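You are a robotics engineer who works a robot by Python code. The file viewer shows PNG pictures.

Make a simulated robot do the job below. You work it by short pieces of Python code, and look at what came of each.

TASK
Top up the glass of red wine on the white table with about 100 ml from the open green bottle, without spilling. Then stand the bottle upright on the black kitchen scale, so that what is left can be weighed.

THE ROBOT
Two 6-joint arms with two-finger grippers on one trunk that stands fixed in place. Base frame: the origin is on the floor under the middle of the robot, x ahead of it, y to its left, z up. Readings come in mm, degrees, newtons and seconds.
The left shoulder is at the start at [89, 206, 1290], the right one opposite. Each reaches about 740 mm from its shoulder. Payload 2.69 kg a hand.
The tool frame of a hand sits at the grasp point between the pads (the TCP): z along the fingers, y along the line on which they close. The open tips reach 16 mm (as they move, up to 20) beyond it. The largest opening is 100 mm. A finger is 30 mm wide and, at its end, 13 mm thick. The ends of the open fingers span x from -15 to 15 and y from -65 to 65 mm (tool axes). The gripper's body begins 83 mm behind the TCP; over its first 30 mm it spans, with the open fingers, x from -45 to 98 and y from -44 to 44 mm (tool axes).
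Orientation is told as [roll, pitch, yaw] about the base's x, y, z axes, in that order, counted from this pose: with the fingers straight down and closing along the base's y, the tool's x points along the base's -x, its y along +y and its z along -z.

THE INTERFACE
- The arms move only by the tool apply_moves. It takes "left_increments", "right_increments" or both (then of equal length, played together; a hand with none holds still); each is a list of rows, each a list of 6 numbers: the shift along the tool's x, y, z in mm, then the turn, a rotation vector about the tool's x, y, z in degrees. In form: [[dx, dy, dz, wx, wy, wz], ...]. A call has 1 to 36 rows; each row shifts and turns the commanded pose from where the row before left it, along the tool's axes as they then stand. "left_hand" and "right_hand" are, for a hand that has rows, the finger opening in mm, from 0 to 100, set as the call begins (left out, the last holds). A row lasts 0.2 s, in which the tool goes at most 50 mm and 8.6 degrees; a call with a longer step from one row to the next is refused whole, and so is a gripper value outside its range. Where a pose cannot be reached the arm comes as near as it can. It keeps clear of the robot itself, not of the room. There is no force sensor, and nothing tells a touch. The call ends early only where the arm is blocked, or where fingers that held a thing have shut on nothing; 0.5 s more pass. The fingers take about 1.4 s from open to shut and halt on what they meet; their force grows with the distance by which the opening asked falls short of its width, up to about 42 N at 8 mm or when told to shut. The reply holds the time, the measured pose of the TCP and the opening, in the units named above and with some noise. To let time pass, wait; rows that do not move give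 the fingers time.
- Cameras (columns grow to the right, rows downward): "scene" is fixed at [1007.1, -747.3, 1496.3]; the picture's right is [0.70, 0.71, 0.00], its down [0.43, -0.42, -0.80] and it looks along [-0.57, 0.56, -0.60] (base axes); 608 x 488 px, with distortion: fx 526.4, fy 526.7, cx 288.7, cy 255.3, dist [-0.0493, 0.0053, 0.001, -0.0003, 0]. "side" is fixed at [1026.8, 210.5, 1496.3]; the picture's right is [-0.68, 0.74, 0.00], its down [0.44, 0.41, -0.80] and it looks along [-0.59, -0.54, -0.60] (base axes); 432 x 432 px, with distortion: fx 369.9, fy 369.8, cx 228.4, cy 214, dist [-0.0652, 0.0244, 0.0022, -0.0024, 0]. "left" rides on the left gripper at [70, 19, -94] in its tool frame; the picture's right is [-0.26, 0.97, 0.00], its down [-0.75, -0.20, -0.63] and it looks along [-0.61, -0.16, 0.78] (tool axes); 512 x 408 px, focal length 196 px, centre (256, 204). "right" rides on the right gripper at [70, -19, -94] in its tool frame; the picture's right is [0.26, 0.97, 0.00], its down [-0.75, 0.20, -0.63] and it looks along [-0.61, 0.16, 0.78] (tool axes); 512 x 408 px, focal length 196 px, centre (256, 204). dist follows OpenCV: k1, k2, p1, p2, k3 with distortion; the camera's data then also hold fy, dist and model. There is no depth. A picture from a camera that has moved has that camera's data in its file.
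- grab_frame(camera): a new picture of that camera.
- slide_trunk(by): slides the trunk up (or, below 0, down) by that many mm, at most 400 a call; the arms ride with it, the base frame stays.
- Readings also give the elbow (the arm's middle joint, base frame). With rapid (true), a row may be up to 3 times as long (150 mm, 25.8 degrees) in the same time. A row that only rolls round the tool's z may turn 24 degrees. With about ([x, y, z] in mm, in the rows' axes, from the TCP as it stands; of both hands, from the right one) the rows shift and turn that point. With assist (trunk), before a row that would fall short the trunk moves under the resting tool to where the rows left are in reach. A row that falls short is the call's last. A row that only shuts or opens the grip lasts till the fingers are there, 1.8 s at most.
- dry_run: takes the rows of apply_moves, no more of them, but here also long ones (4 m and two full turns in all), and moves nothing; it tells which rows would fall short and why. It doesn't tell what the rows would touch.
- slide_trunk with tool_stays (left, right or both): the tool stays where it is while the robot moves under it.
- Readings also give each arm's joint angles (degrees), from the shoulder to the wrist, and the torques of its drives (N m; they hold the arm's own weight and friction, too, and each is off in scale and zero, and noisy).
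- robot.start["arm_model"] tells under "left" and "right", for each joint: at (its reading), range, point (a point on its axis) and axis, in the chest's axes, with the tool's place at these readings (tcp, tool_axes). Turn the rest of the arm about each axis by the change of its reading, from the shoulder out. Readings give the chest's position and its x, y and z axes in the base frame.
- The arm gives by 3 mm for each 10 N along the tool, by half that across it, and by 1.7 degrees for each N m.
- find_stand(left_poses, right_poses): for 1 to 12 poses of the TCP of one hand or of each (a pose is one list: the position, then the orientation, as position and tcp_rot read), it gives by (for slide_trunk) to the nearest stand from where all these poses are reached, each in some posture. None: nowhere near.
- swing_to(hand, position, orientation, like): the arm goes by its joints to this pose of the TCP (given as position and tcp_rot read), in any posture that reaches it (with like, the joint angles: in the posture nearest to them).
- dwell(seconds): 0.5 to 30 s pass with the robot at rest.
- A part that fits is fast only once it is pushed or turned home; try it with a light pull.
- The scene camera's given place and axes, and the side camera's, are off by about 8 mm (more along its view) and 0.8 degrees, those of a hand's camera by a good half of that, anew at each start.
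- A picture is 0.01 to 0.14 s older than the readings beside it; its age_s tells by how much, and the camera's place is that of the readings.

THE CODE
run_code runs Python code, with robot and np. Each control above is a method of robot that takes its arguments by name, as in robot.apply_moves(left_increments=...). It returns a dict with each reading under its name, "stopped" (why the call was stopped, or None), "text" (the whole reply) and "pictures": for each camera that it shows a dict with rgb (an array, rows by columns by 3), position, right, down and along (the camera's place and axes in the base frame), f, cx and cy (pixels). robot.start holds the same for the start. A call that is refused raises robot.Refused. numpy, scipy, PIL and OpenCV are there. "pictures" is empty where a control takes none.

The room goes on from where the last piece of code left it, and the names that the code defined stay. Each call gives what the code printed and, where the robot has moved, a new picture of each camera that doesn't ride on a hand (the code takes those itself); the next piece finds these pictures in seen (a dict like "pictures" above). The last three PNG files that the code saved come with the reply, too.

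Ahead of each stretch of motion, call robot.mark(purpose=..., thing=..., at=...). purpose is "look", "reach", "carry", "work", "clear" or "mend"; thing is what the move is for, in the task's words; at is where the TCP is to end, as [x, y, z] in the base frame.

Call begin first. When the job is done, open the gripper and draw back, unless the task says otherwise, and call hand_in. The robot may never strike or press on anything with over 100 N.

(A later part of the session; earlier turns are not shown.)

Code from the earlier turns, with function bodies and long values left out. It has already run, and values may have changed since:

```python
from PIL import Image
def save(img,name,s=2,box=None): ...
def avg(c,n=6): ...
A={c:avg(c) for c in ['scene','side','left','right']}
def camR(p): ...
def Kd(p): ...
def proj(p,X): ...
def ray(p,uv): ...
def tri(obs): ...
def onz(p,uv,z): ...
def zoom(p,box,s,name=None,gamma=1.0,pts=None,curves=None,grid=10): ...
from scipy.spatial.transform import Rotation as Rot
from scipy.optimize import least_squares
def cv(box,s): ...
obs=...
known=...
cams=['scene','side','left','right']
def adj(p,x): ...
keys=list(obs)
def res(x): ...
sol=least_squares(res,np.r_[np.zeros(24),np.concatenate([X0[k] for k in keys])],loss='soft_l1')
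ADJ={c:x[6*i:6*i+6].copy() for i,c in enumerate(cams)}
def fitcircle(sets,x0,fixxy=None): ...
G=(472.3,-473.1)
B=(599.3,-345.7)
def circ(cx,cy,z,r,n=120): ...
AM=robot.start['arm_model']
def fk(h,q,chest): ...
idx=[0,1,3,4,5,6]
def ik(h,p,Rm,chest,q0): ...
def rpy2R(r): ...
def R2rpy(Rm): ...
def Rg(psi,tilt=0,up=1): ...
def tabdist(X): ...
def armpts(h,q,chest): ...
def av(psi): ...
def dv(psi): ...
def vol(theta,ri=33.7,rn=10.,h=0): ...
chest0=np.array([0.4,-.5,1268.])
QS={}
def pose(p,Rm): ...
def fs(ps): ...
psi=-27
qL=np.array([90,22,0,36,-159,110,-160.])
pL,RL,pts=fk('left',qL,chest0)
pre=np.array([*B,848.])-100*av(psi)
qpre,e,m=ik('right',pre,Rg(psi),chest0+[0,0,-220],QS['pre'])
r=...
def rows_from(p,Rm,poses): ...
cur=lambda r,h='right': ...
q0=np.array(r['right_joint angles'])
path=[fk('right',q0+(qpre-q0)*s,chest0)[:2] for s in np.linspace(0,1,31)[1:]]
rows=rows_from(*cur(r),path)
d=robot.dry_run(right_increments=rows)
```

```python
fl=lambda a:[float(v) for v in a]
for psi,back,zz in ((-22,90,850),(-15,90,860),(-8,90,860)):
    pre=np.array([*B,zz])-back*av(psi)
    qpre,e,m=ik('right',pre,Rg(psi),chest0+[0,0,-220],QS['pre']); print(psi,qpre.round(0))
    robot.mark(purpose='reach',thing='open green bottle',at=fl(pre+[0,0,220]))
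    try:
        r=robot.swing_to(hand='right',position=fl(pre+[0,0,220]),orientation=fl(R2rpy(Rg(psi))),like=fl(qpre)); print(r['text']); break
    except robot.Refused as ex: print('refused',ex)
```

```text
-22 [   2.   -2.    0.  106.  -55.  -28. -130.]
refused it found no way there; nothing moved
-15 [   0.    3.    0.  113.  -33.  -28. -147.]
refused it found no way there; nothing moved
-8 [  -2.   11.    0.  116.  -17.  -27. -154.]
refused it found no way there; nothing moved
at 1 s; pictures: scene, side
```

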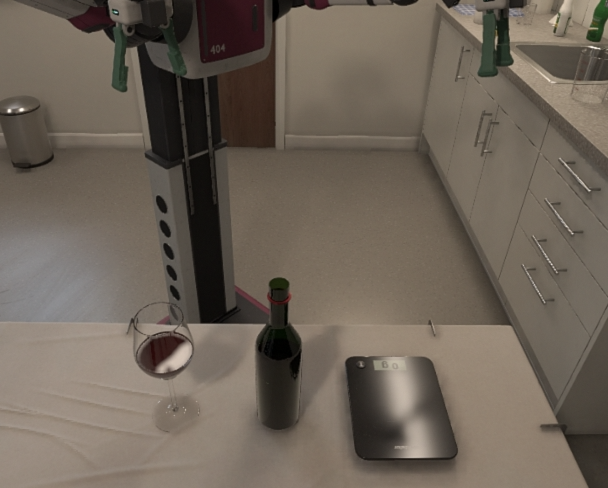

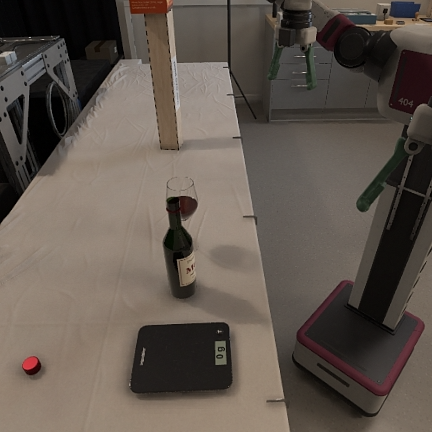

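```python
def jac(h,q):
    p,Rm,_=fk(h,q,chest0); J=[]
    for i in idx:
        qq=np.array(q,float); qq[i]+=.01; p2,R2,_=fk(h,qq,chest0); J.append(np.r_[(p2-p)/300,Rot.from_matrix(R2@Rm.T).as_rotvec()]/np.radians(.01))
    return np.array(J).T
def dev(qa,qb):
    Ps=np.array([fk('right',qa+(qb-qa)*s,chest0)[0] for s in np.linspace(0,1,21)]); a,b=Ps[0],Ps[-1]
    t=np.clip((Ps-a)@(b-a)/((b-a)@(b-a)),0,1)
    return np.linalg.norm(Ps-(a+np.outer(t,b-a)),axis=1).max().round(0),np.linalg.norm(Ps-np.linspace(a,b,21),axis=1).max().round(0)
for psi,back,zz in ((-27,100,848),(-8,90,860),(-27,100,900),(-27,100,940),(-27,100,980),(-20,100,940),(-20,100,980),(-12,100,940)):
    pre=np.array([*B,zz])-back*av(psi)
    qq,e,m=ik('right',pre,Rg(psi),chest0+[0,0,-220],QS['pre']); print(psi,zz,qq.round(0),dev(q0,qq))
print([round(np.linalg.det(jac('right',q0+(QS['pre']-q0)*s)),3) for s in np.linspace(0,1,11)])
print({k:round(np.linalg.det(jac('right',v)),3) for k,v in QS.items()})
```

```text
-27 848 [   2.   -7.    0.  104.  -68.  -30. -122.] (np.float64(181.0), np.float64(181.0))
-8 860 [  -2.   11.    0.  116.  -17.  -27. -154.] (np.float64(197.0), np.float64(212.0))
-27 900 [   7.  -10.    0.  114.  -53.  -39. -145.] (np.float64(201.0), np.float64(202.0))
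-27 940 [  13.  -10.    0.  120.  -47.  -48. -156.] (np.float64(215.0), np.float64(215.0))
-27 980 [  20.   -9.    0.  125.  -43.  -58. -162.] (np.float64(227.0), np.float64(227.0))
-20 940 [  10.   -3.    0.  127.  -31.  -50. -161.] (np.float64(221.0), np.float64(224.0))
-20 980 [  17.   -0.    0.  131.  -29.  -61. -165.] (np.float64(233.0), np.float64(234.0))
-12 940 [   6.    9.    0.  131.  -17.  -50. -159.] (np.float64(221.0), np.float64(227.0))
[np.float64(-0.101), np.float64(-0.025), np.float64(0.067), np.float64(0.156), np.float64(0.223), np.float64(0.248), np.float64(0.22), np.float64(0.14), np.float64(0.017), np.float64(-0.128), np.float64(-0.267)]
{'pre': np.float64(-0.267), 'grasp': np.float64(-0.439), 'pour': np.float64(-0.403), 'scale-10': np.float64(-0.279), 'scale-15': np.float64(-0.311), 'scale-15 up': np.float64(-0.372), 'scale-15 back': np.float64(-0.363)}
at 1 s; pictures: none, as the robot has not moved
```

```python
psi=-27; pre=np.array([*B,848.])-100*av(psi)
qpre,e,m=ik('right',pre,Rg(psi),chest0+[0,0,-220],QS['pre'])
mR=AM['right']; AX=np.array(mR['axis'])[idx]; AX/=np.linalg.norm(AX,axis=1)[:,None]; PT=np.array(mR['point'])[idx]; AT=np.array(mR['at'])[idx]; RG=np.array(mR['range'])[idx]
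def fkv(Q):
    n=len(Q); Rr=np.tile(np.eye(3),(n,1,1)); t=np.zeros((n,3)); ax=[];pt=[]
    for i in range(6):
        ax.append(Rr@AX[i]); pt.append(Rr@PT[i]+t)
        Ri=Rot.from_rotvec(np.outer(np.radians(Q[:,i]-AT[i]),AX[i])).as_matrix()
        t=t+np.einsum('nij,nj->ni',Rr,PT[i]-Ri@PT[i]); Rr=Rr@Ri
    p=Rr@np.array(mR['tcp'])+t
    J=np.stack([np.c_[np.cross(a,p-b)/300,a] for a,b in zip(ax,pt)],2)
    return p,Rr@np.array(mR['tool_axes']).T,np.linalg.det(J),pt
s_=np.linspace(0,1,31); BAS=np.array([np.sin(np.pi*k*s_) for k in (1,2,3,4)]).T
def mk(c): return q0[idx]+np.outer(s_,(qpre-q0)[idx])+BAS@c.reshape(4,6)
def cost(c):
    Q=mk(c); p,Rm,dt,pt=fkv(Q)
    dr=np.degrees(Rot.from_matrix(np.transpose(Rm[:-1],(0,2,1))@Rm[1:]).as_rotvec())
    return np.r_[np.diff(Q,axis=0).ravel()/8,np.diff(p,axis=0).ravel()/12,dr.ravel()/5,np.maximum(dt+.09,0)*100,np.maximum(Q-RG[:,1]+6,0).ravel(),np.maximum(RG[:,0]+6-Q,0).ravel()]
rng=np.random.default_rng(0); best=[]
for k in range(10):
    so=least_squares(cost,np.r_[rng.normal(0,30,6),np.zeros(18)],max_nfev=60); best.append((so.cost,so.x)); 
best.sort(key=lambda a:a[0]); print([round(b[0],1) for b in best])
Q=mk(best[0][1]); p,Rm,dt,pt=fkv(Q)
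for i in range(0,31,2): print(Q[i].round(0),(p[i]+chest0).round(0),Rm[i][:,2].round(2),dt[i].round(3),(pt[2][i]+chest0).round(0))
```

```text
[np.float64(121.0), np.float64(122.1), np.float64(124.6), np.float64(169.2), np.float64(170.8), np.float64(170.8), np.float64(170.8), np.float64(170.8), np.float64(177.3), np.float64(177.4)]
[  23.  115.  128.  -56.   92. -140.] [ 244. -292. 1221.] [ 0.  0. -1.] -0.101 [  87. -470. 1400.]
[  10.  116.  118.  -48.   83. -143.] [ 278. -282. 1216.] [-0.04  0.24 -0.97] -0.141 [  92. -469. 1400.]
[  -2.  119.  109.  -39.   75. -146.] [ 313. -289. 1209.] [-0.04  0.41 -0.91] -0.197 [  99. -465. 1406.]
[ -14.  123.  103.  -27.   70. -148.] [ 339. -298. 1200.] [-0.02  0.51 -0.86] -0.266 [ 112. -455. 1418.]
[ -25.  127.  101.  -13.   63. -150.] [ 365. -294. 1191.] [ 0.03  0.61 -0.79] -0.308 [ 128. -447. 1424.]
[ -31.  127.  104.    1.   53. -153.] [ 396. -287. 1183.] [ 0.18  0.7  -0.69] -0.268 [ 134. -450. 1416.]
[ -32.  119.  111.   14.   37. -156.] [ 427. -298. 1176.] [ 0.44  0.71 -0.54] -0.145 [ 115. -470. 1388.]
[ -29.  103.  119.   22.   17. -160.] [ 446. -325. 1165.] [ 0.69  0.6  -0.4 ] -0.041 [  75. -495. 1326.]
[ -23.   82.  127.   25.   -4. -164.] [ 451. -341. 1148.] [ 0.85  0.44 -0.28] -0.049 [  40. -497. 1227.]
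[ -16.   59.  131.   20.  -21. -166.] [ 460. -339. 1138.] [ 0.94  0.3  -0.16] -0.121 [  33. -458. 1120.]
[ -10.   38.  131.    9.  -30. -165.] [ 474. -337. 1133.] [ 0.99  0.14 -0.04] -0.175 [  49. -390. 1041.]
[  -6.   22.  127.   -5.  -31. -162.] [ 486. -341. 1122.] [ 1.   -0.03  0.03] -0.188 [  67. -323. 1001.]
[  -3.   12.  120.  -22.  -28. -155.] [ 494. -339. 1105.] [ 0.98 -0.17  0.05] -0.168 [  80. -271.  985.]
[  -2.    4.  113.  -38.  -25. -145.] [ 501. -329. 1087.] [ 0.96 -0.27  0.04] -0.157 [  88. -234.  981.]
[  -0.   -1.  108.  -54.  -26. -134.] [ 507. -315. 1073.] [ 0.93 -0.36  0.02] -0.19 [  97. -206.  981.]
[   2.   -7.  104.  -68.  -30. -122.] [ 510. -300. 1068.] [ 0.89 -0.45 -0.  ] -0.265 [ 107. -179.  984.]
at 1 s; pictures: none, as the robot has not moved
```

```python
cbest=best[0][1].reshape(4,6)
def ease(n,a=.2):
    t=(np.arange(n*20)+.5)/(n*20); v=np.minimum(1,np.minimum(t,1-t)/a); s=np.cumsum(v)/v.sum(); return s[19::20]
ss=ease(30,.12)
Q=q0[idx]+np.outer(ss,(qpre-q0)[idx])+np.array([np.sin(np.pi*k*ss) for k in (1,2,3,4)]).T@cbest
p,Rm,dt,pt=fkv(Q); print(dt.max())
path=[(p[i]+chest0,Rot.from_matrix(Rm[i]).as_matrix()) for i in range(len(Q))]
rows=rows_from(*cur(r),path); print(np.round([[np.linalg.norm(a[:3]),np.linalg.norm(a[3:])] for a in rows],1).max(0))
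d=robot.dry_run(right_increments=rows); print(d['text'])
if d['text'].startswith('every'):
    robot.mark(purpose='reach',thing='open green bottle',at=fl(pre+[0,0,220]))
    r=robot.apply_moves(right_increments=rows); print(r['text'],r['stopped'],list(r['pictures']))
```

```text
-0.03128630451517144
[20.4 12.4]
every row is in reach
Traceback (most recent call last):
  File "code18", line 13, in <module>
    r=robot.apply_moves(right_increments=rows); print(r['text'],r['stopped'],list(r['pictures']))
Refused: row 4 steps farther than a row can; nothing moved
at 1 s; pictures: scene, side
```

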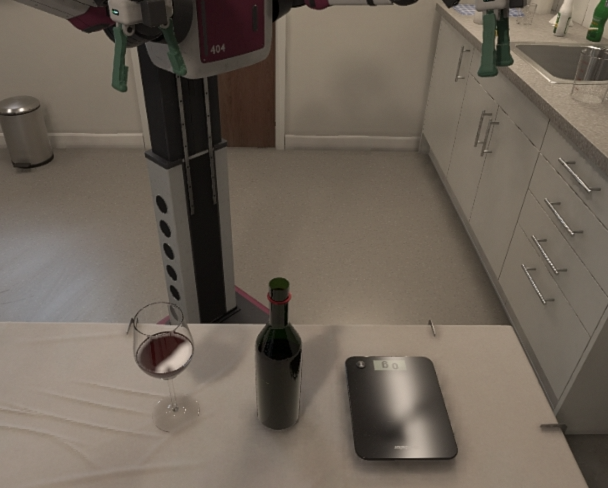

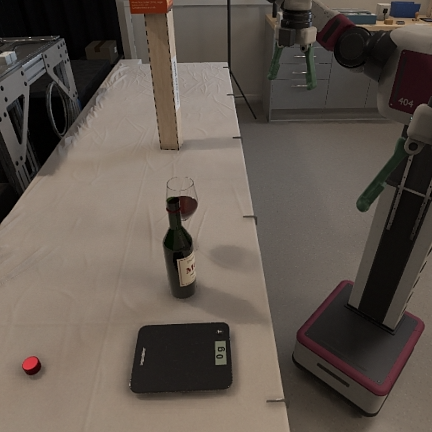

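```python
Qof=lambda ss:q0[idx]+np.outer(ss,(qpre-q0)[idx])+np.array([np.sin(np.pi*k*ss) for k in (1,2,3,4)]).T@cbest
sf=np.linspace(0,1,400); Qf=Qof(sf); p,Rm,dt,pt=fkv(Qf)
dr=np.degrees(Rot.from_matrix(np.transpose(Rm[:-1],(0,2,1))@Rm[1:]).magnitude())
w=np.maximum.reduce([dr/8.3,np.linalg.norm(np.diff(p,axis=0),axis=1)/40,np.abs(np.diff(Qf,axis=0)).max(1)/12]); cw=np.r_[0,np.cumsum(w)]; print(cw[-1],dr.sum())
n=min(36,int(np.ceil(cw[-1]/.93)))
ss=np.interp(ease(n,.07)*cw[-1],cw,sf); p,Rm,dt,pt=fkv(Qof(ss))
path=[(p[i]+chest0,Rot.from_matrix(Rm[i]).as_matrix()) for i in range(n)]
rows=rows_from(*cur(r),path); mx=np.round([[np.linalg.norm(a[:3]),np.linalg.norm(a[3:])] for a in rows],1).max(0); print(n,mx)
d=robot.dry_run(right_increments=rows); print(d['text'])
if d['text'].startswith('every') and mx[1]<8.6:
    r=robot.apply_moves(right_increments=rows); print(r['text'],r['stopped'],list(r['pictures']))
```

```text
27.094138569934756 208.0823434833373
30 [18.2  8.1]
every row is in reach
time: 7.9
left_position: [630.2, 141.6, 1238.3]
left_tcp_rot: [-5.2, -14.6, 13.1]
left_width: 100.0
left_joint angles: [90.0, 21.9, 0.0, 35.8, -159.0, 109.8, -160.0]
left_joint torques: [15.34, 5.08, -0.33, 3.88, 0.72, -0.17, 0.11]
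left_elbow: [376.8, 221.5, 1319.5]
right_position: [510.1, -299.2, 1068.3]
right_tcp_rot: [-84.5, 89.8, 68.4]
right_width: 100.1
right_joint angles: [1.9, -6.8, 0.0, 103.8, -68.2, -30.0, -122.2]
right_joint torques: [6.57, 0.31, -0.83, 5.46, -0.81, 0.68, 0.02]
right_elbow: [107.4, -175.4, 985.2]
right joints allow a turn about the tool's z of: [290.0, -50.0]
trunk travel left (down, up): [-827.0, 113.0]
chest position: [0.5, -0.4, 1268.0]
chest axes: [[1.0, 0.0, -0.0003], [0.0, 1.0, 0.0001], [0.0003, -0.0001, 1.0]] None []
at 8 s; pictures: scene, side
```

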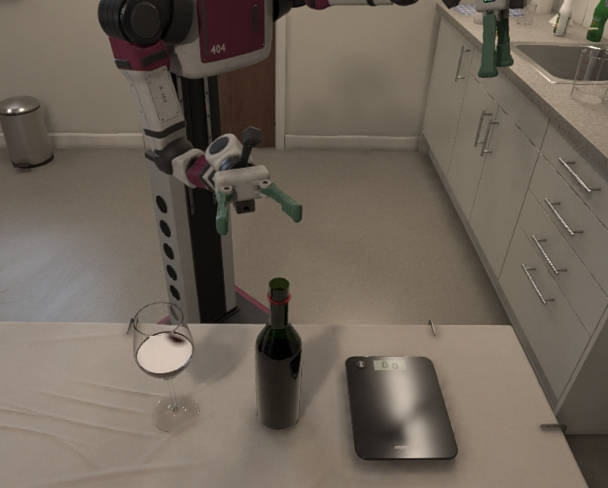

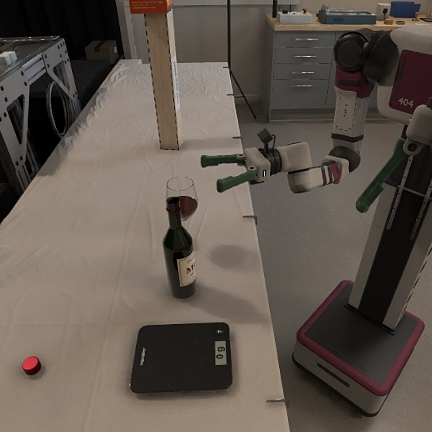

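```python
def adjhand(p,c='right'):
    R_old=camR(A[c]); R_new=camR(p); T=R_new.T@R_old
    return adj(p,np.r_[T@ADJ[c][:3],T@ADJ[c][3:]])
def get(c,n=4):
    p=avg(c,n); return adjhand(p,c) if c in('left','right') else adj(p,ADJ[c])
H1raw=avg('right',4); H1=adjhand(H1raw); r1=r
def model(p): return [proj(p,circ(*B,z,rr)) for z,rr in ((1015.2,13.9),(938.4,13.4),(896,36.6),(720,36.6))]+[proj(p,circ(*G,z,rr)) for z,rr in ((945.5,36.5),(873,44.1))]
zoom(H1,(130,80,460,300),5,'a.png',0.6,curves=model(H1),grid=20)
Sc1=get('scene');Sd1=get('side')
p_,R_c=cur(r)
tips=[p_+R_c@np.array([a,b,c]) for a in (-15,15) for b in (-65,-52,52,65) for c in (14,)]+[p_]
zoom(Sc1,(120,110,330,390),5,'b.png',0.7,pts=proj(Sc1,tips),grid=20)
zoom(Sd1,(150,115,310,230),7,'c.png',0.7,pts=proj(Sd1,tips),grid=20)
```

```text
at 8 s; pictures: a.png, b.png, c.png
```

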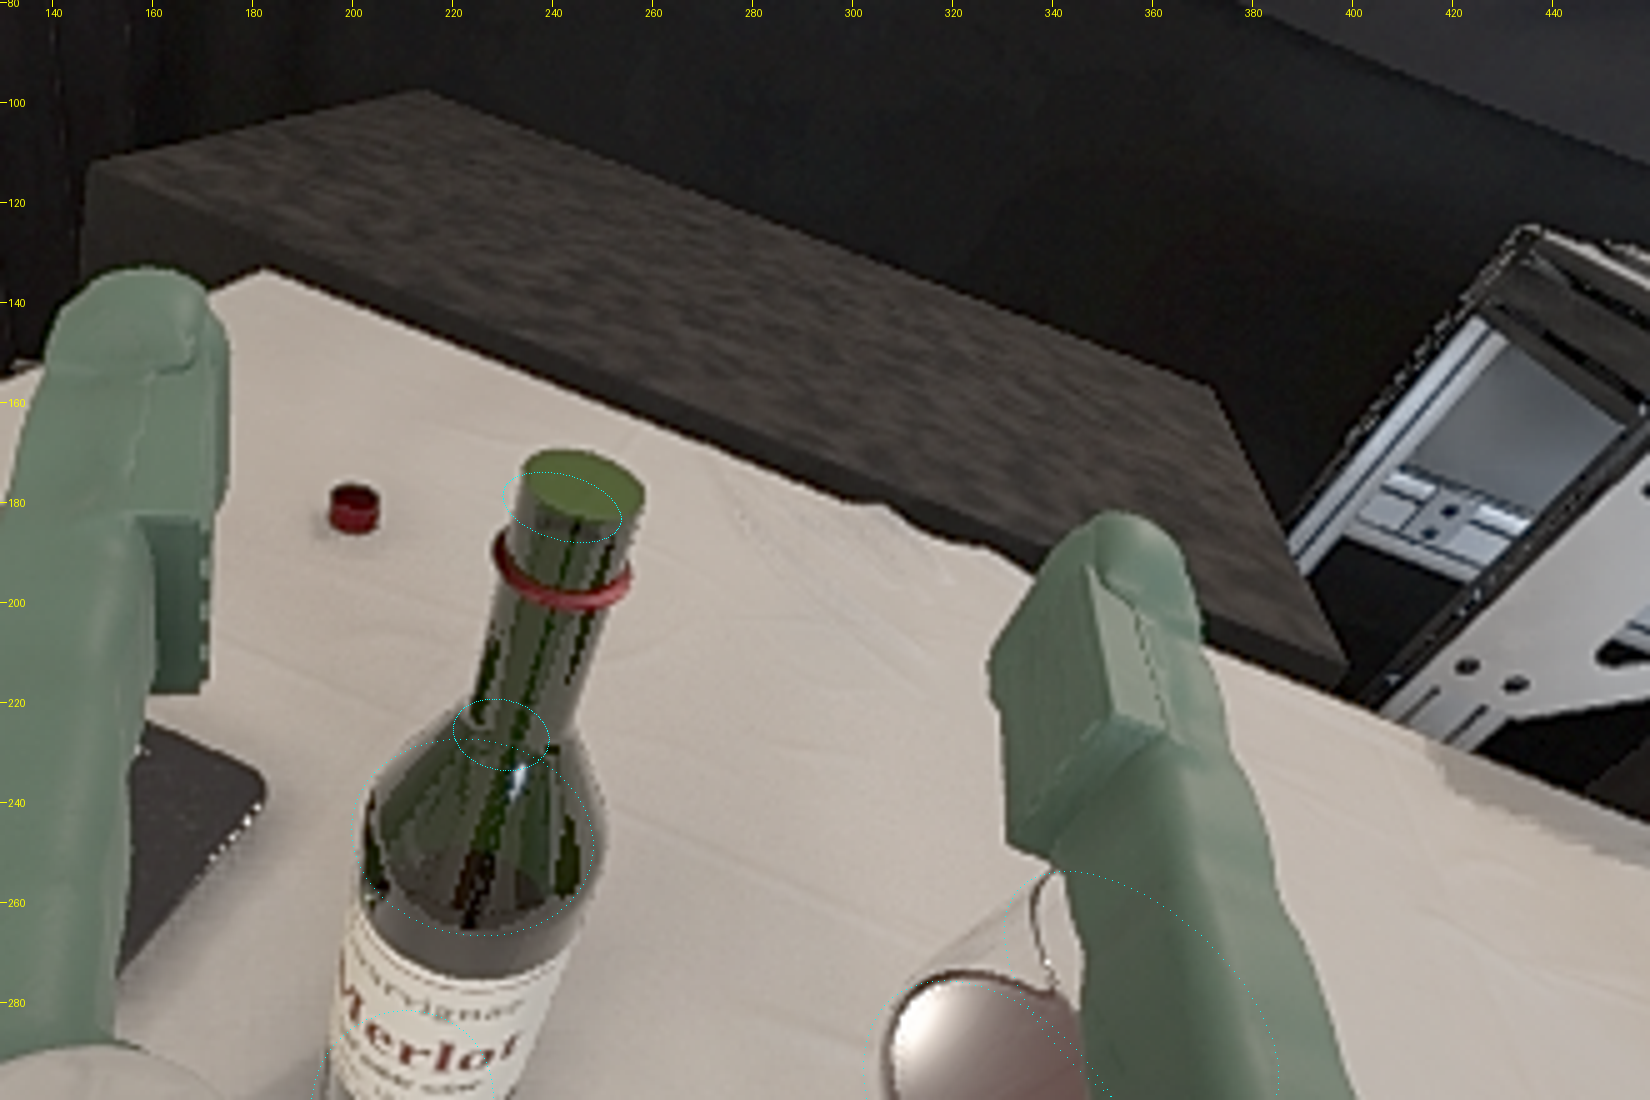

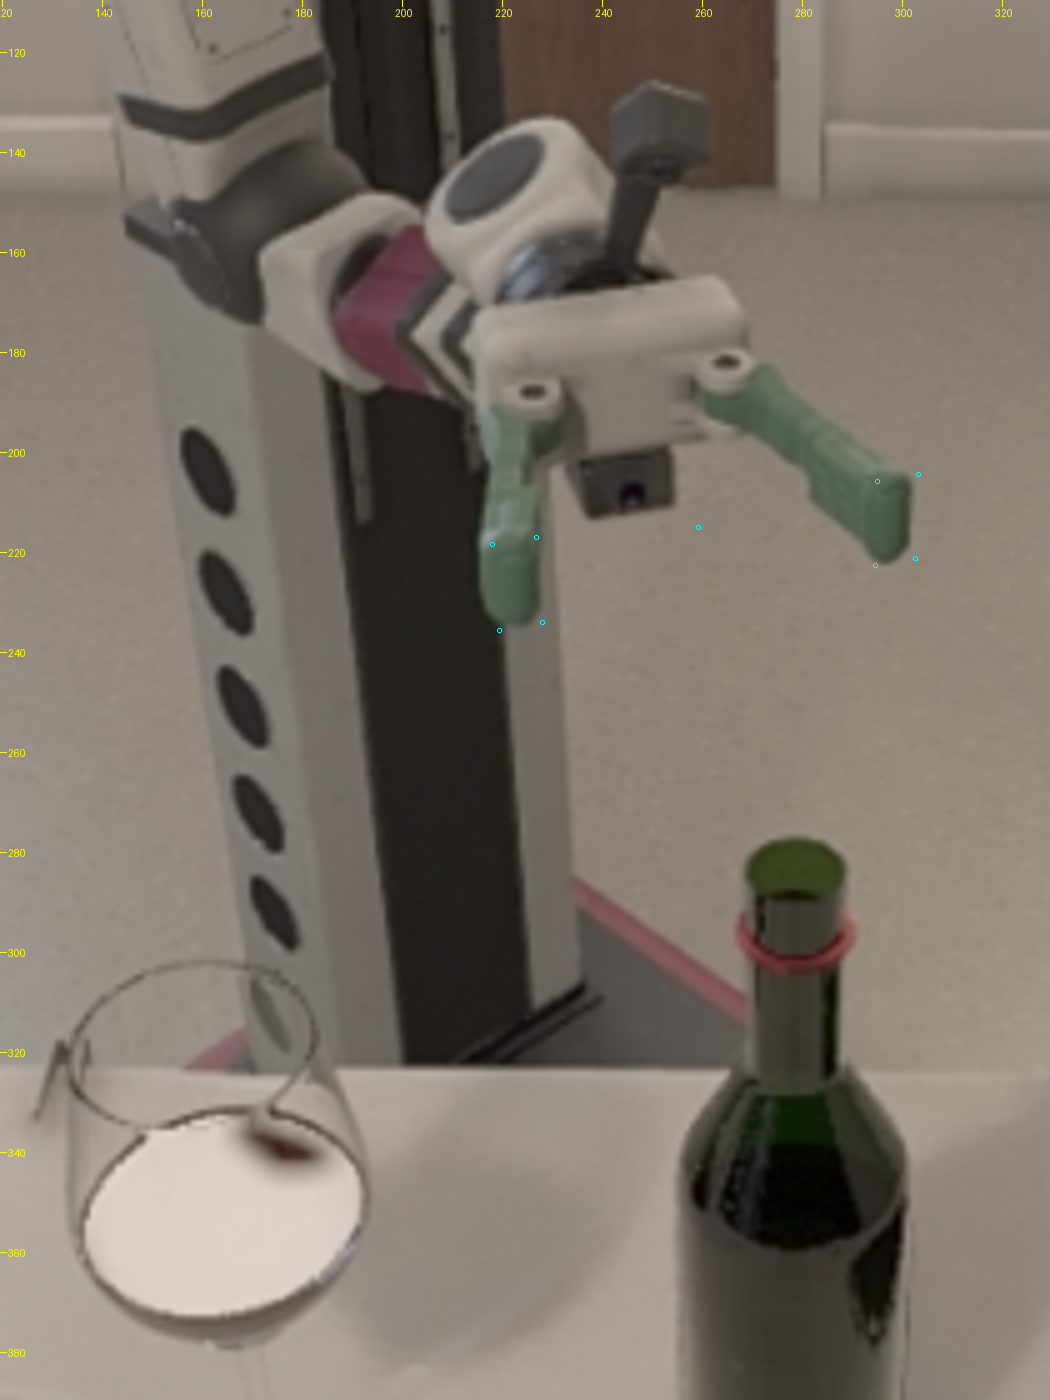

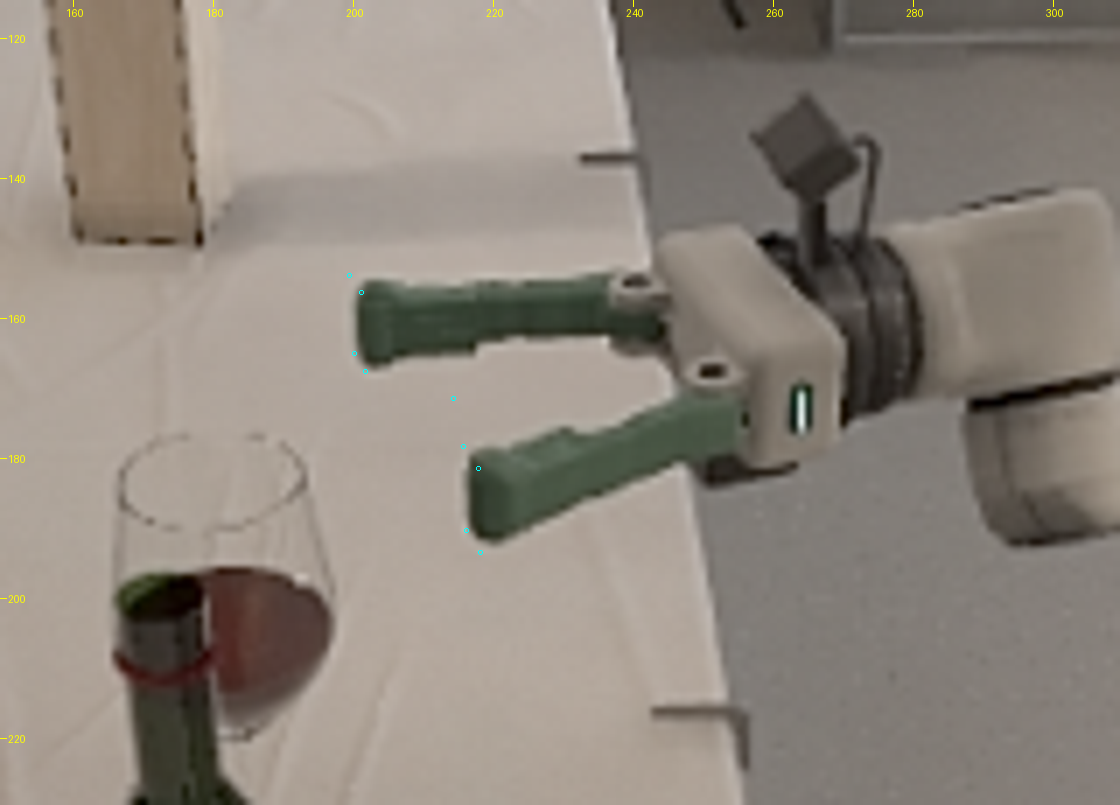

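```python
robot.mark(purpose='reach',thing='open green bottle',at=fl(pre))
r=robot.slide_trunk(by=-220); print(r['text'],r['stopped'])
H2raw=avg('right',4); H2=adjhand(H2raw); r2=r
zoom(H2,(0,0,512,408),3,'a.png',0.6,curves=model(H2),grid=20)
Sc2=get('scene');Sd2=get('side')
p_,R_c=cur(r)
tips=[p_+R_c@np.array([a,b,c]) for a in (-15,15) for b in (-65,-52,52,65) for c in (14,)]+[p_]
zoom(Sc2,(120,210,330,440),5,'b.png',0.7,pts=proj(Sc2,tips),grid=20)
zoom(Sd2,(150,165,370,320),6,'c.png',0.7,pts=proj(Sd2,tips),grid=20)
```

```text
time: 11.2
left_position: [628.9, 140.2, 1018.4]
left_tcp_rot: [-5.2, -14.6, 13.1]
left_width: 100.0
left_joint angles: [89.9, 22.0, 0.0, 36.1, -159.0, 110.1, -159.9]
left_joint torques: [14.32, 3.56, 0.83, 3.76, 0.69, -0.28, 0.09]
left_elbow: [374.7, 220.9, 1099.0]
right_position: [509.6, -298.8, 849.2]
right_tcp_rot: [-106.5, 89.8, 46.5]
right_width: 100.1
right_joint angles: [1.9, -6.9, 0.0, 103.8, -68.2, -29.9, -122.4]
right_joint torques: [6.28, 0.03, -0.89, 5.77, -0.79, 0.59, 0.09]
right_elbow: [107.6, -179.6, 765.6]
trunk travel left (down, up): [-607.0, 333.0]
chest position: [0.7, 1.1, 1049.5]
chest axes: [[1.0, 0.0, 0.0002], [0.0, 1.0, -0.0001], [-0.0002, 0.0001, 1.0]] None
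at 11 s; pictures: scene, side, a.png, b.png, c.png
```

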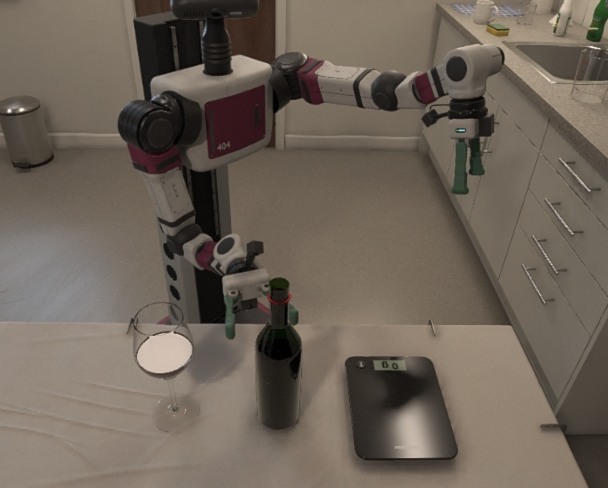

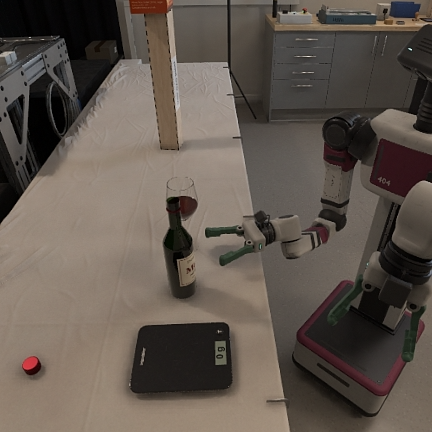

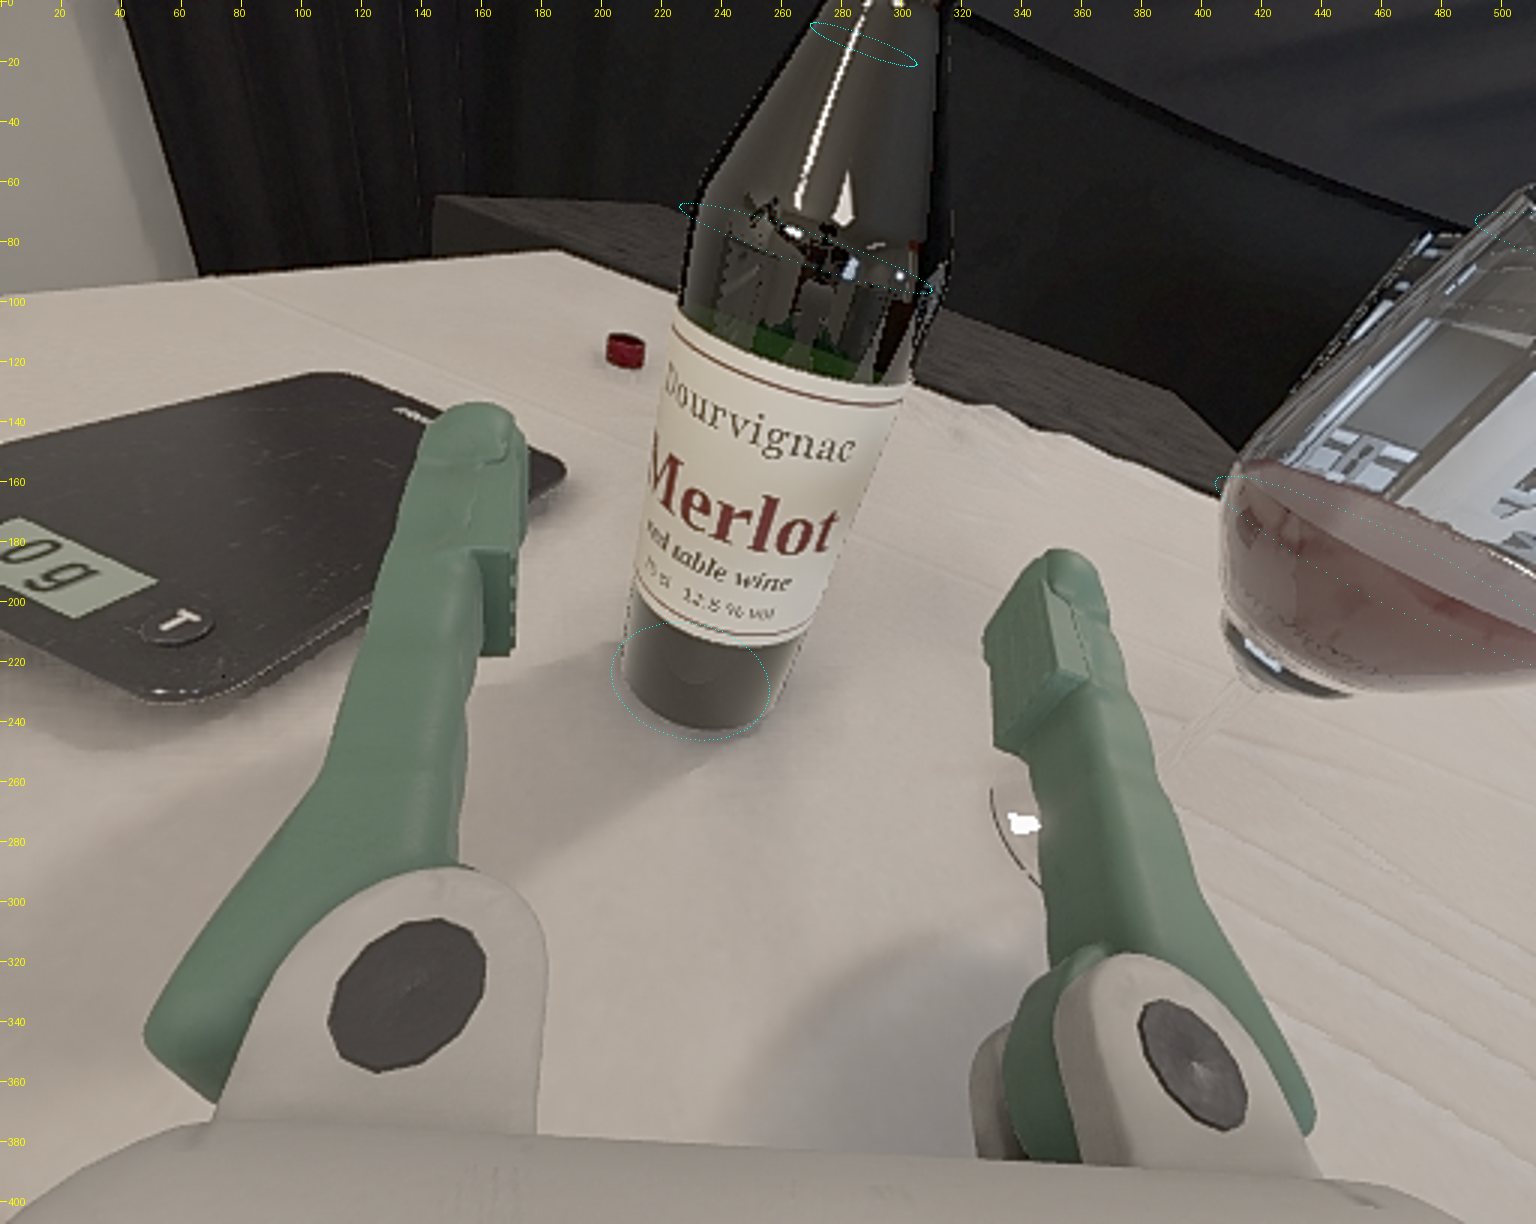

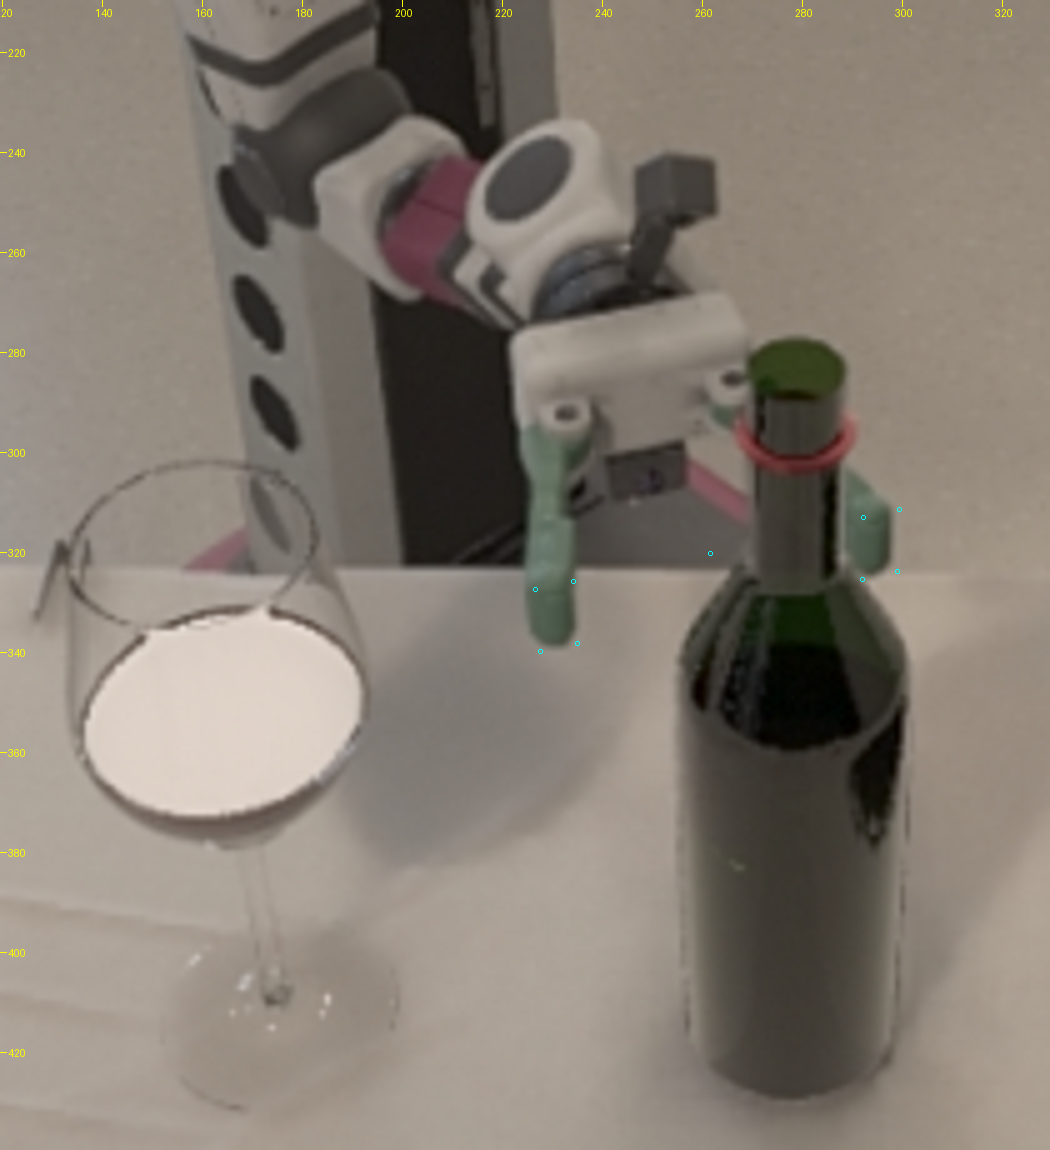

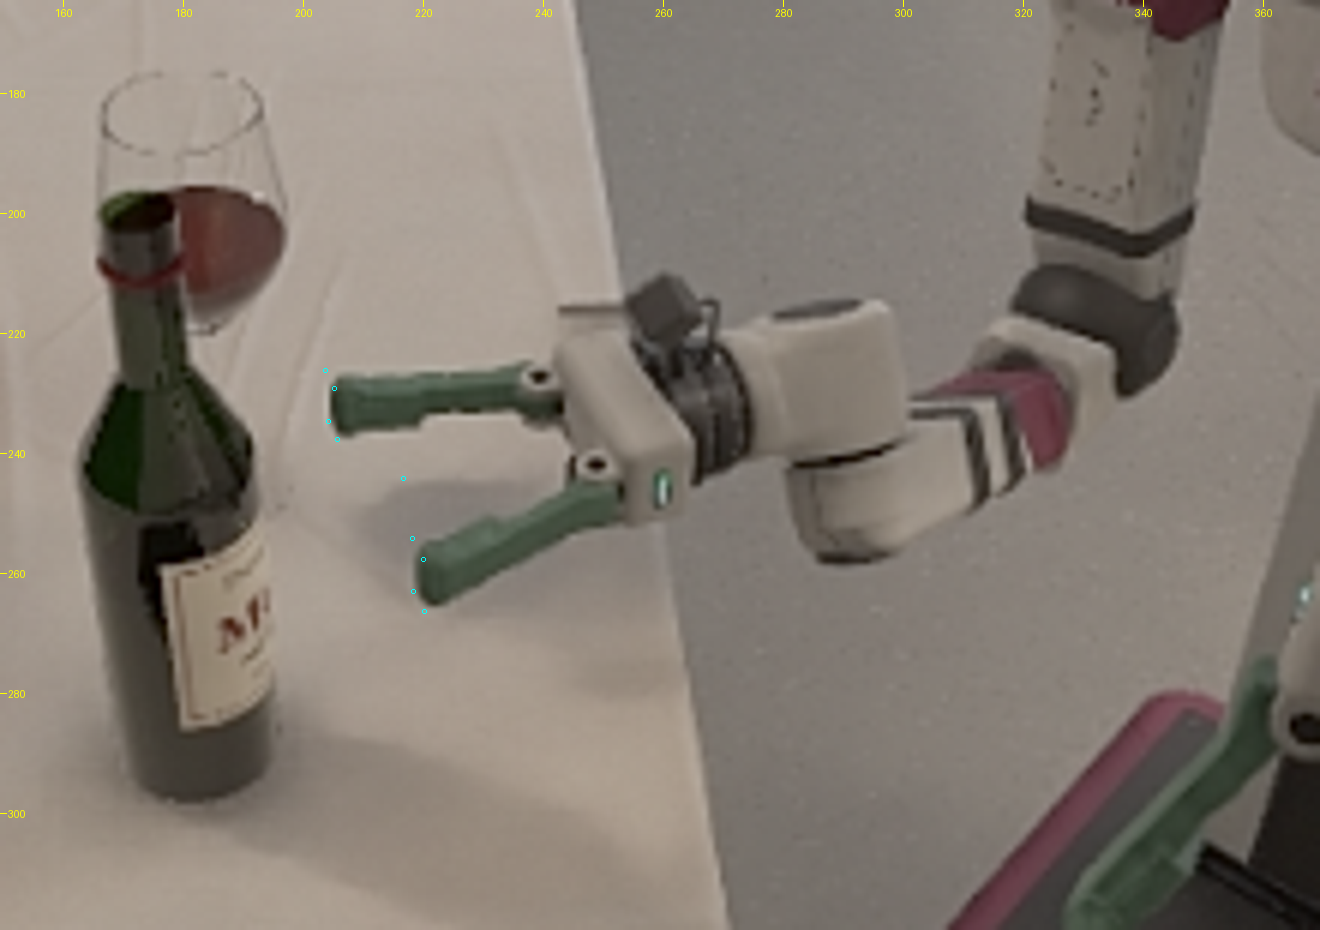

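```python
h1=cv((130,80),5);h2=cv((0,0),3)
views=dict(A); views['H1']=H1raw; views['H2']=H2raw
obs2={k:dict(v) for k,v in obs.items()}
obs2['mouth']['H1']=h1(583,485);obs2['cap']['H1']=h1(354,508);obs2['cap']['H2']=h2(625,351);obs2['button']['H2']=h2(178,621)
obs2['dTL']['H2']=h2(81,617);obs2['dBL']['H2']=h2(158,580);obs2['dBR']['H2']=h2(20,517)
piv=[('scene',r1,1,cv((120,110),5)(532,391)),('scene',r1,-1,cv((120,110),5)(727,362)),('side',r1,1,cv((150,115),7)(636,282)),('side',r1,-1,cv((150,115),7)(712,371)),
('scene',r2,1,cv((120,210),5)(566,413)),('scene',r2,-1,cv((120,210),5)(733,379)),('side',r2,1,cv((150,165),6)(539,377)),('side',r2,-1,cv((150,165),6)(596,464)),('H2',r2,-1,h2(407,994)),('H2',r2,1,h2(1192,1063))]
def cams2(x):
    Cc={c:adj(A[c],x[6*i:6*i+6]) for i,c in enumerate(cams)}
    for k in('H1','H2'):
        T=camR(views[k]).T@camR(A['right']); Cc[k]=adj(views[k],np.r_[T@x[18:21],T@x[21:24]])
    return Cc
def sildist(p,uv,c):
    v=ray(p,uv)[:2]; v/=np.linalg.norm(v); w=np.array(c)[:2]-p['position'][:2]; return v[0]*w[1]-v[1]*w[0]
def res2(x):
    Cc=cams2(x); r=[]
    for i,c in enumerate(cams):
        f=1 if i<2 else .6
        r+=list(x[6*i:6*i+3]/(6*f))+list(x[6*i+3:6*i+6]/(.5*f))
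    for j,k in enumerate(keys):
        X=x[24+3*j:27+3*j]
        for c,uv in obs2[k].items(): r+=list((proj(Cc[c],X)[0]-uv)/(.4 if c in('scene','side') else .8))
    for c,X,uv in known: r+=list((proj(Cc[c],X)[0]-uv)/1.5)
    for c,rr,sg,uv in piv:
        p_,Rm=cur(rr); r+=list((proj(Cc[c],p_+Rm@(x[-4:-1]*[1,sg,1]))[0]-uv)/(.5 if c!='H2' else 2))
    for q in [(672,320),(633,580),(912,385),(812,620)]: r.append((abs(sildist(Cc['H2'],h2(*q),x[24:26]))-x[-1])/.7)
    z=[x[26+3*keys.index(k)] for k in('dTL','dTR','dBR','dBL','logo')]; r+=list((np.array(z)-np.mean(z))/.5)
    z=[x[26+3*keys.index(k)] for k in('clip1','clip2','clip3')]; r+=list((np.array(z)-np.mean(z))/1)
    return np.array(r)
sol2=least_squares(res2,np.r_[sol.x,15,30,-70,37],loss='soft_l1'); x2=sol2.x
print(x2[:24].reshape(4,6).round(2),sol2.cost,x2[-4:].round(1))
for j,k in enumerate(keys): print(k,x2[24+3*j:27+3*j].round(1))
C2=cams2(x2); p_,R_c=cur(r2)
for nm,q in dict(padLrear=(514,552),padLfront=(515,440),padRrear=(1062,665),padRfront=(1047,580),tipL=(485,405),tipR=(1062,550)).items():
    print(nm,[(R_c.T@(onz(C2['H2'],h2(*q),p_[2]+hh)-p_)).round(1) for hh in (10,13)])
print('wine H2',fitcircle([(C2['H2'],[h2(*q) for q in [(1245,461),(1232,472),(1340,482),(1430,515),(1530,568),(1300,535),(1400,593),(1530,650)]])],[472,-473,873,44],x2[24+36:24+38]))
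print('label top',fitcircle([(C2['H2'],[h2(*q) for q in [(677,312),(740,352),(800,375),(880,386),(912,381)]])],[472,-473,873,37],x2[24:26]))
```

```text
[[-0.92 -0.96  1.71  0.55 -0.67 -1.01]
 [-8.7  -3.57 -2.34 -0.25 -0.34 -0.41]
 [ 1.74 -1.56 -1.59 -0.45  0.09 -0.18]
 [ 6.95 -2.77 -3.87  0.31 -0.03  0.48]] 22.075490575735067 [ 11.9  32.2 -75.5  37.5]
mouth [ 600.3 -346.7 1017.3]
button [ 642.6 -170.1  739.9]
dTL [ 651.8 -143.7  737.5]
dTR [695.  -98.9 737.3]
dBR [ 712.6 -118.1  737.3]
dBL [ 669.  -160.8  737.6]
logo [ 806.5 -254.6  737.5]
clip1 [ 248.7 -432.7  722.9]
clip2 [694.3  13.1 722.5]
clip3 [948.9 -43.2 722.7]
cap [ 990.6 -426.5  729.2]
stem [ 472.9 -473.8  730.1]
rim [ 473.5 -472.9  946.7]
padLrear [array([  9.9, -42.5, -21.1]), array([ 12.9, -41.3, -25.1])]
padLfront [array([  9.8, -52.7,  11.4]), array([ 12.8, -50.9,   5.7])]
padRrear [array([ 10.2,  45. , -20.2]), array([ 13.2,  41.3, -24.2])]
padRfront [array([10.2, 53.6,  7. ]), array([13.2, 49.4,  1.5])]
tipL [array([  9.8, -61.8,  22.4]), array([ 12.8, -59.5,  16. ])]
tipR [array([10.2, 64. , 22.4]), array([13.2, 59.2, 16. ])]
wine H2 (array([  472. , -3773.7,   875.5,    54.2]), np.float64(5.92))
label top (array([ 472. , 5027.1,  868.7,   37.3]), np.float64(0.88))
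at 11 s; pictures: none, as the robot has not moved
```

```python
ADJ={c:x2[6*i:6*i+6].copy() for i,c in enumerate(cams)}
B=(600.3,-346.7)
from scipy.spatial.transform import Slerp
def line(p,Rm,p2,R2,ss):
    sl=Slerp([0,1],Rot.from_matrix([Rm,R2])); return [(p+(p2-p)*s,sl(min(1,s)).as_matrix()) for s in ss]
gp=np.array([*B,840.])+6*av(psi)
rows=rows_from(*cur(r),line(*cur(r),gp,Rg(psi),ease(8,.35)))
print(robot.dry_run(right_increments=rows)['text'])
robot.mark(purpose='reach',thing='open green bottle',at=fl(gp))
r=robot.apply_moves(right_increments=rows); print(r['text'],r['stopped']); r3=r
H3=get('right',2)
def model(p): return [proj(p,circ(*B,z,rr)) for z,rr in ((1017.3,13.9),(940.4,13.4),(898,36.8),(868.7,37),(722,36.8))]+[proj(p,circ(*G,z,rr)) for z,rr in ((947,36.5),(875,44.1))]
zoom(H3,(0,0,512,408),2,'a.png',0.6,curves=model(H3),grid=20)
```

```text
every row is in reach
time: 13.2
left_position: [629.2, 141.0, 1019.2]
left_tcp_rot: [-5.2, -14.6, 13.1]
left_width: 100.0
left_joint angles: [90.0, 21.9, 0.0, 35.9, -159.0, 109.9, -160.0]
left_joint torques: [15.19, 4.16, -0.02, 3.43, 0.69, -0.18, 0.01]
left_elbow: [376.9, 220.5, 1099.7]
right_position: [606.9, -350.7, 839.5]
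right_tcp_rot: [95.1, 89.8, -112.0]
right_width: 100.1
right_joint angles: [18.4, 10.3, 0.0, 77.5, -70.5, -30.7, -100.6]
right_joint torques: [10.53, 3.67, -0.73, 5.74, -0.63, 0.27, 0.0]
right_elbow: [194.6, -253.2, 788.2]
right joints allow a turn about the tool's z of: [270.0, -70.0]
trunk travel left (down, up): [-607.0, 333.0]
chest position: [1.0, 1.0, 1049.5]
chest axes: [[1.0, 0.0, -0.0002], [0.0, 1.0, 0.0], [0.0002, 0.0, 1.0]] None
at 13 s; pictures: scene, side, a.png
```

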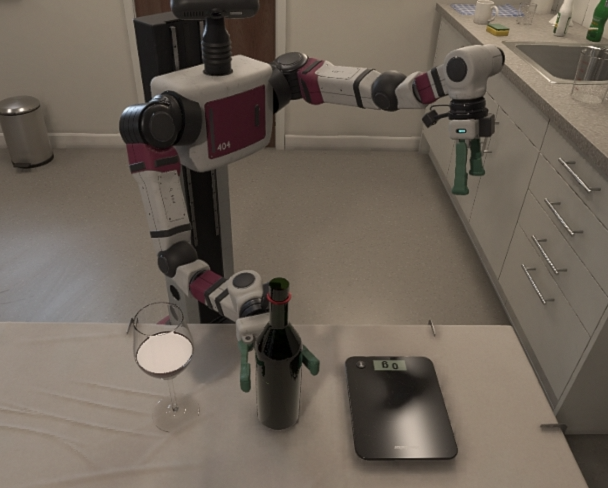

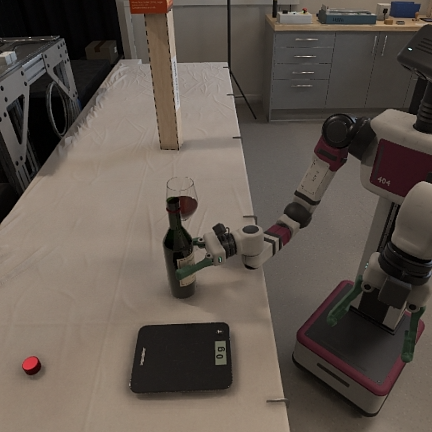

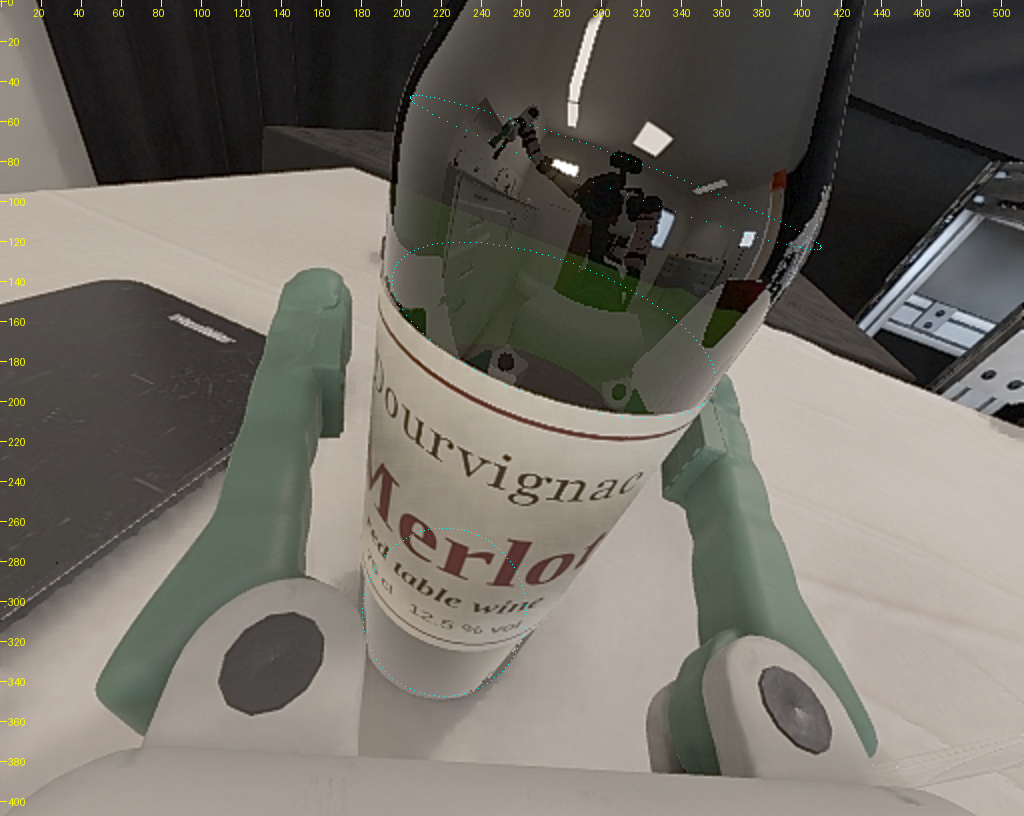

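```python
H3=get('right',6)
zoom(H3,(190,110,380,230),7,'b.png',0.4,curves=[proj(H3,circ(*B,z,34.5,300)) for z in (810,820,830,840)],grid=20)
robot.mark(purpose='reach',thing='open green bottle',at=fl(gp))
r=robot.apply_moves(right_increments=[[0]*6],right_hand=0); print(r['text'],r['stopped']); r4=r
H4=get('right',2)
zoom(H4,(0,0,512,408),2,'a.png',0.6,curves=model(H4),grid=20)
Sc4=get('scene');Sd4=get('side')
a=zoom(Sc4,(220,260,340,440),6,None,0.7,curves=model(Sc4),grid=20);b=zoom(Sd4,(150,170,270,305),8,None,0.7,curves=model(Sd4),grid=20)
def hcat(ims,name):
    W=Image.new('RGB',(sum(i.width for i in ims),max(i.height for i in ims))); x=0
    for i in ims: W.paste(i,(x,0)); x+=i.width
    if name: W.save(name)
    return W
hcat([a,b],'c.png')
```

```text
time: 14.6
left_position: [629.2, 141.2, 1019.0]
left_tcp_rot: [-5.2, -14.6, 13.1]
left_width: 100.0
left_joint angles: [90.0, 21.9, 0.0, 35.9, -159.0, 109.9, -160.0]
left_joint torques: [15.25, 4.3, 0.27, 3.57, 0.64, -0.23, 0.08]
left_elbow: [376.9, 220.5, 1099.7]
right_position: [606.5, -350.2, 839.6]
right_tcp_rot: [107.2, 89.7, -99.8]
right_width: 77.0
right_joint angles: [18.3, 10.3, 0.0, 77.6, -70.6, -30.6, -100.5]
right_joint torques: [9.15, 2.94, -0.65, 5.39, -0.46, 0.02, 0.17]
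right_elbow: [194.6, -253.2, 788.2]
right joints allow a turn about the tool's z of: [270.0, -70.0]
trunk travel left (down, up): [-607.0, 333.0]
chest position: [1.0, 1.3, 1049.5]
chest axes: [[1.0, 0.0002, -0.0002], [-0.0002, 1.0, -0.0003], [0.0002, 0.0003, 1.0]] None
at 15 s; pictures: scene, side, b.png, a.png, c.png
```

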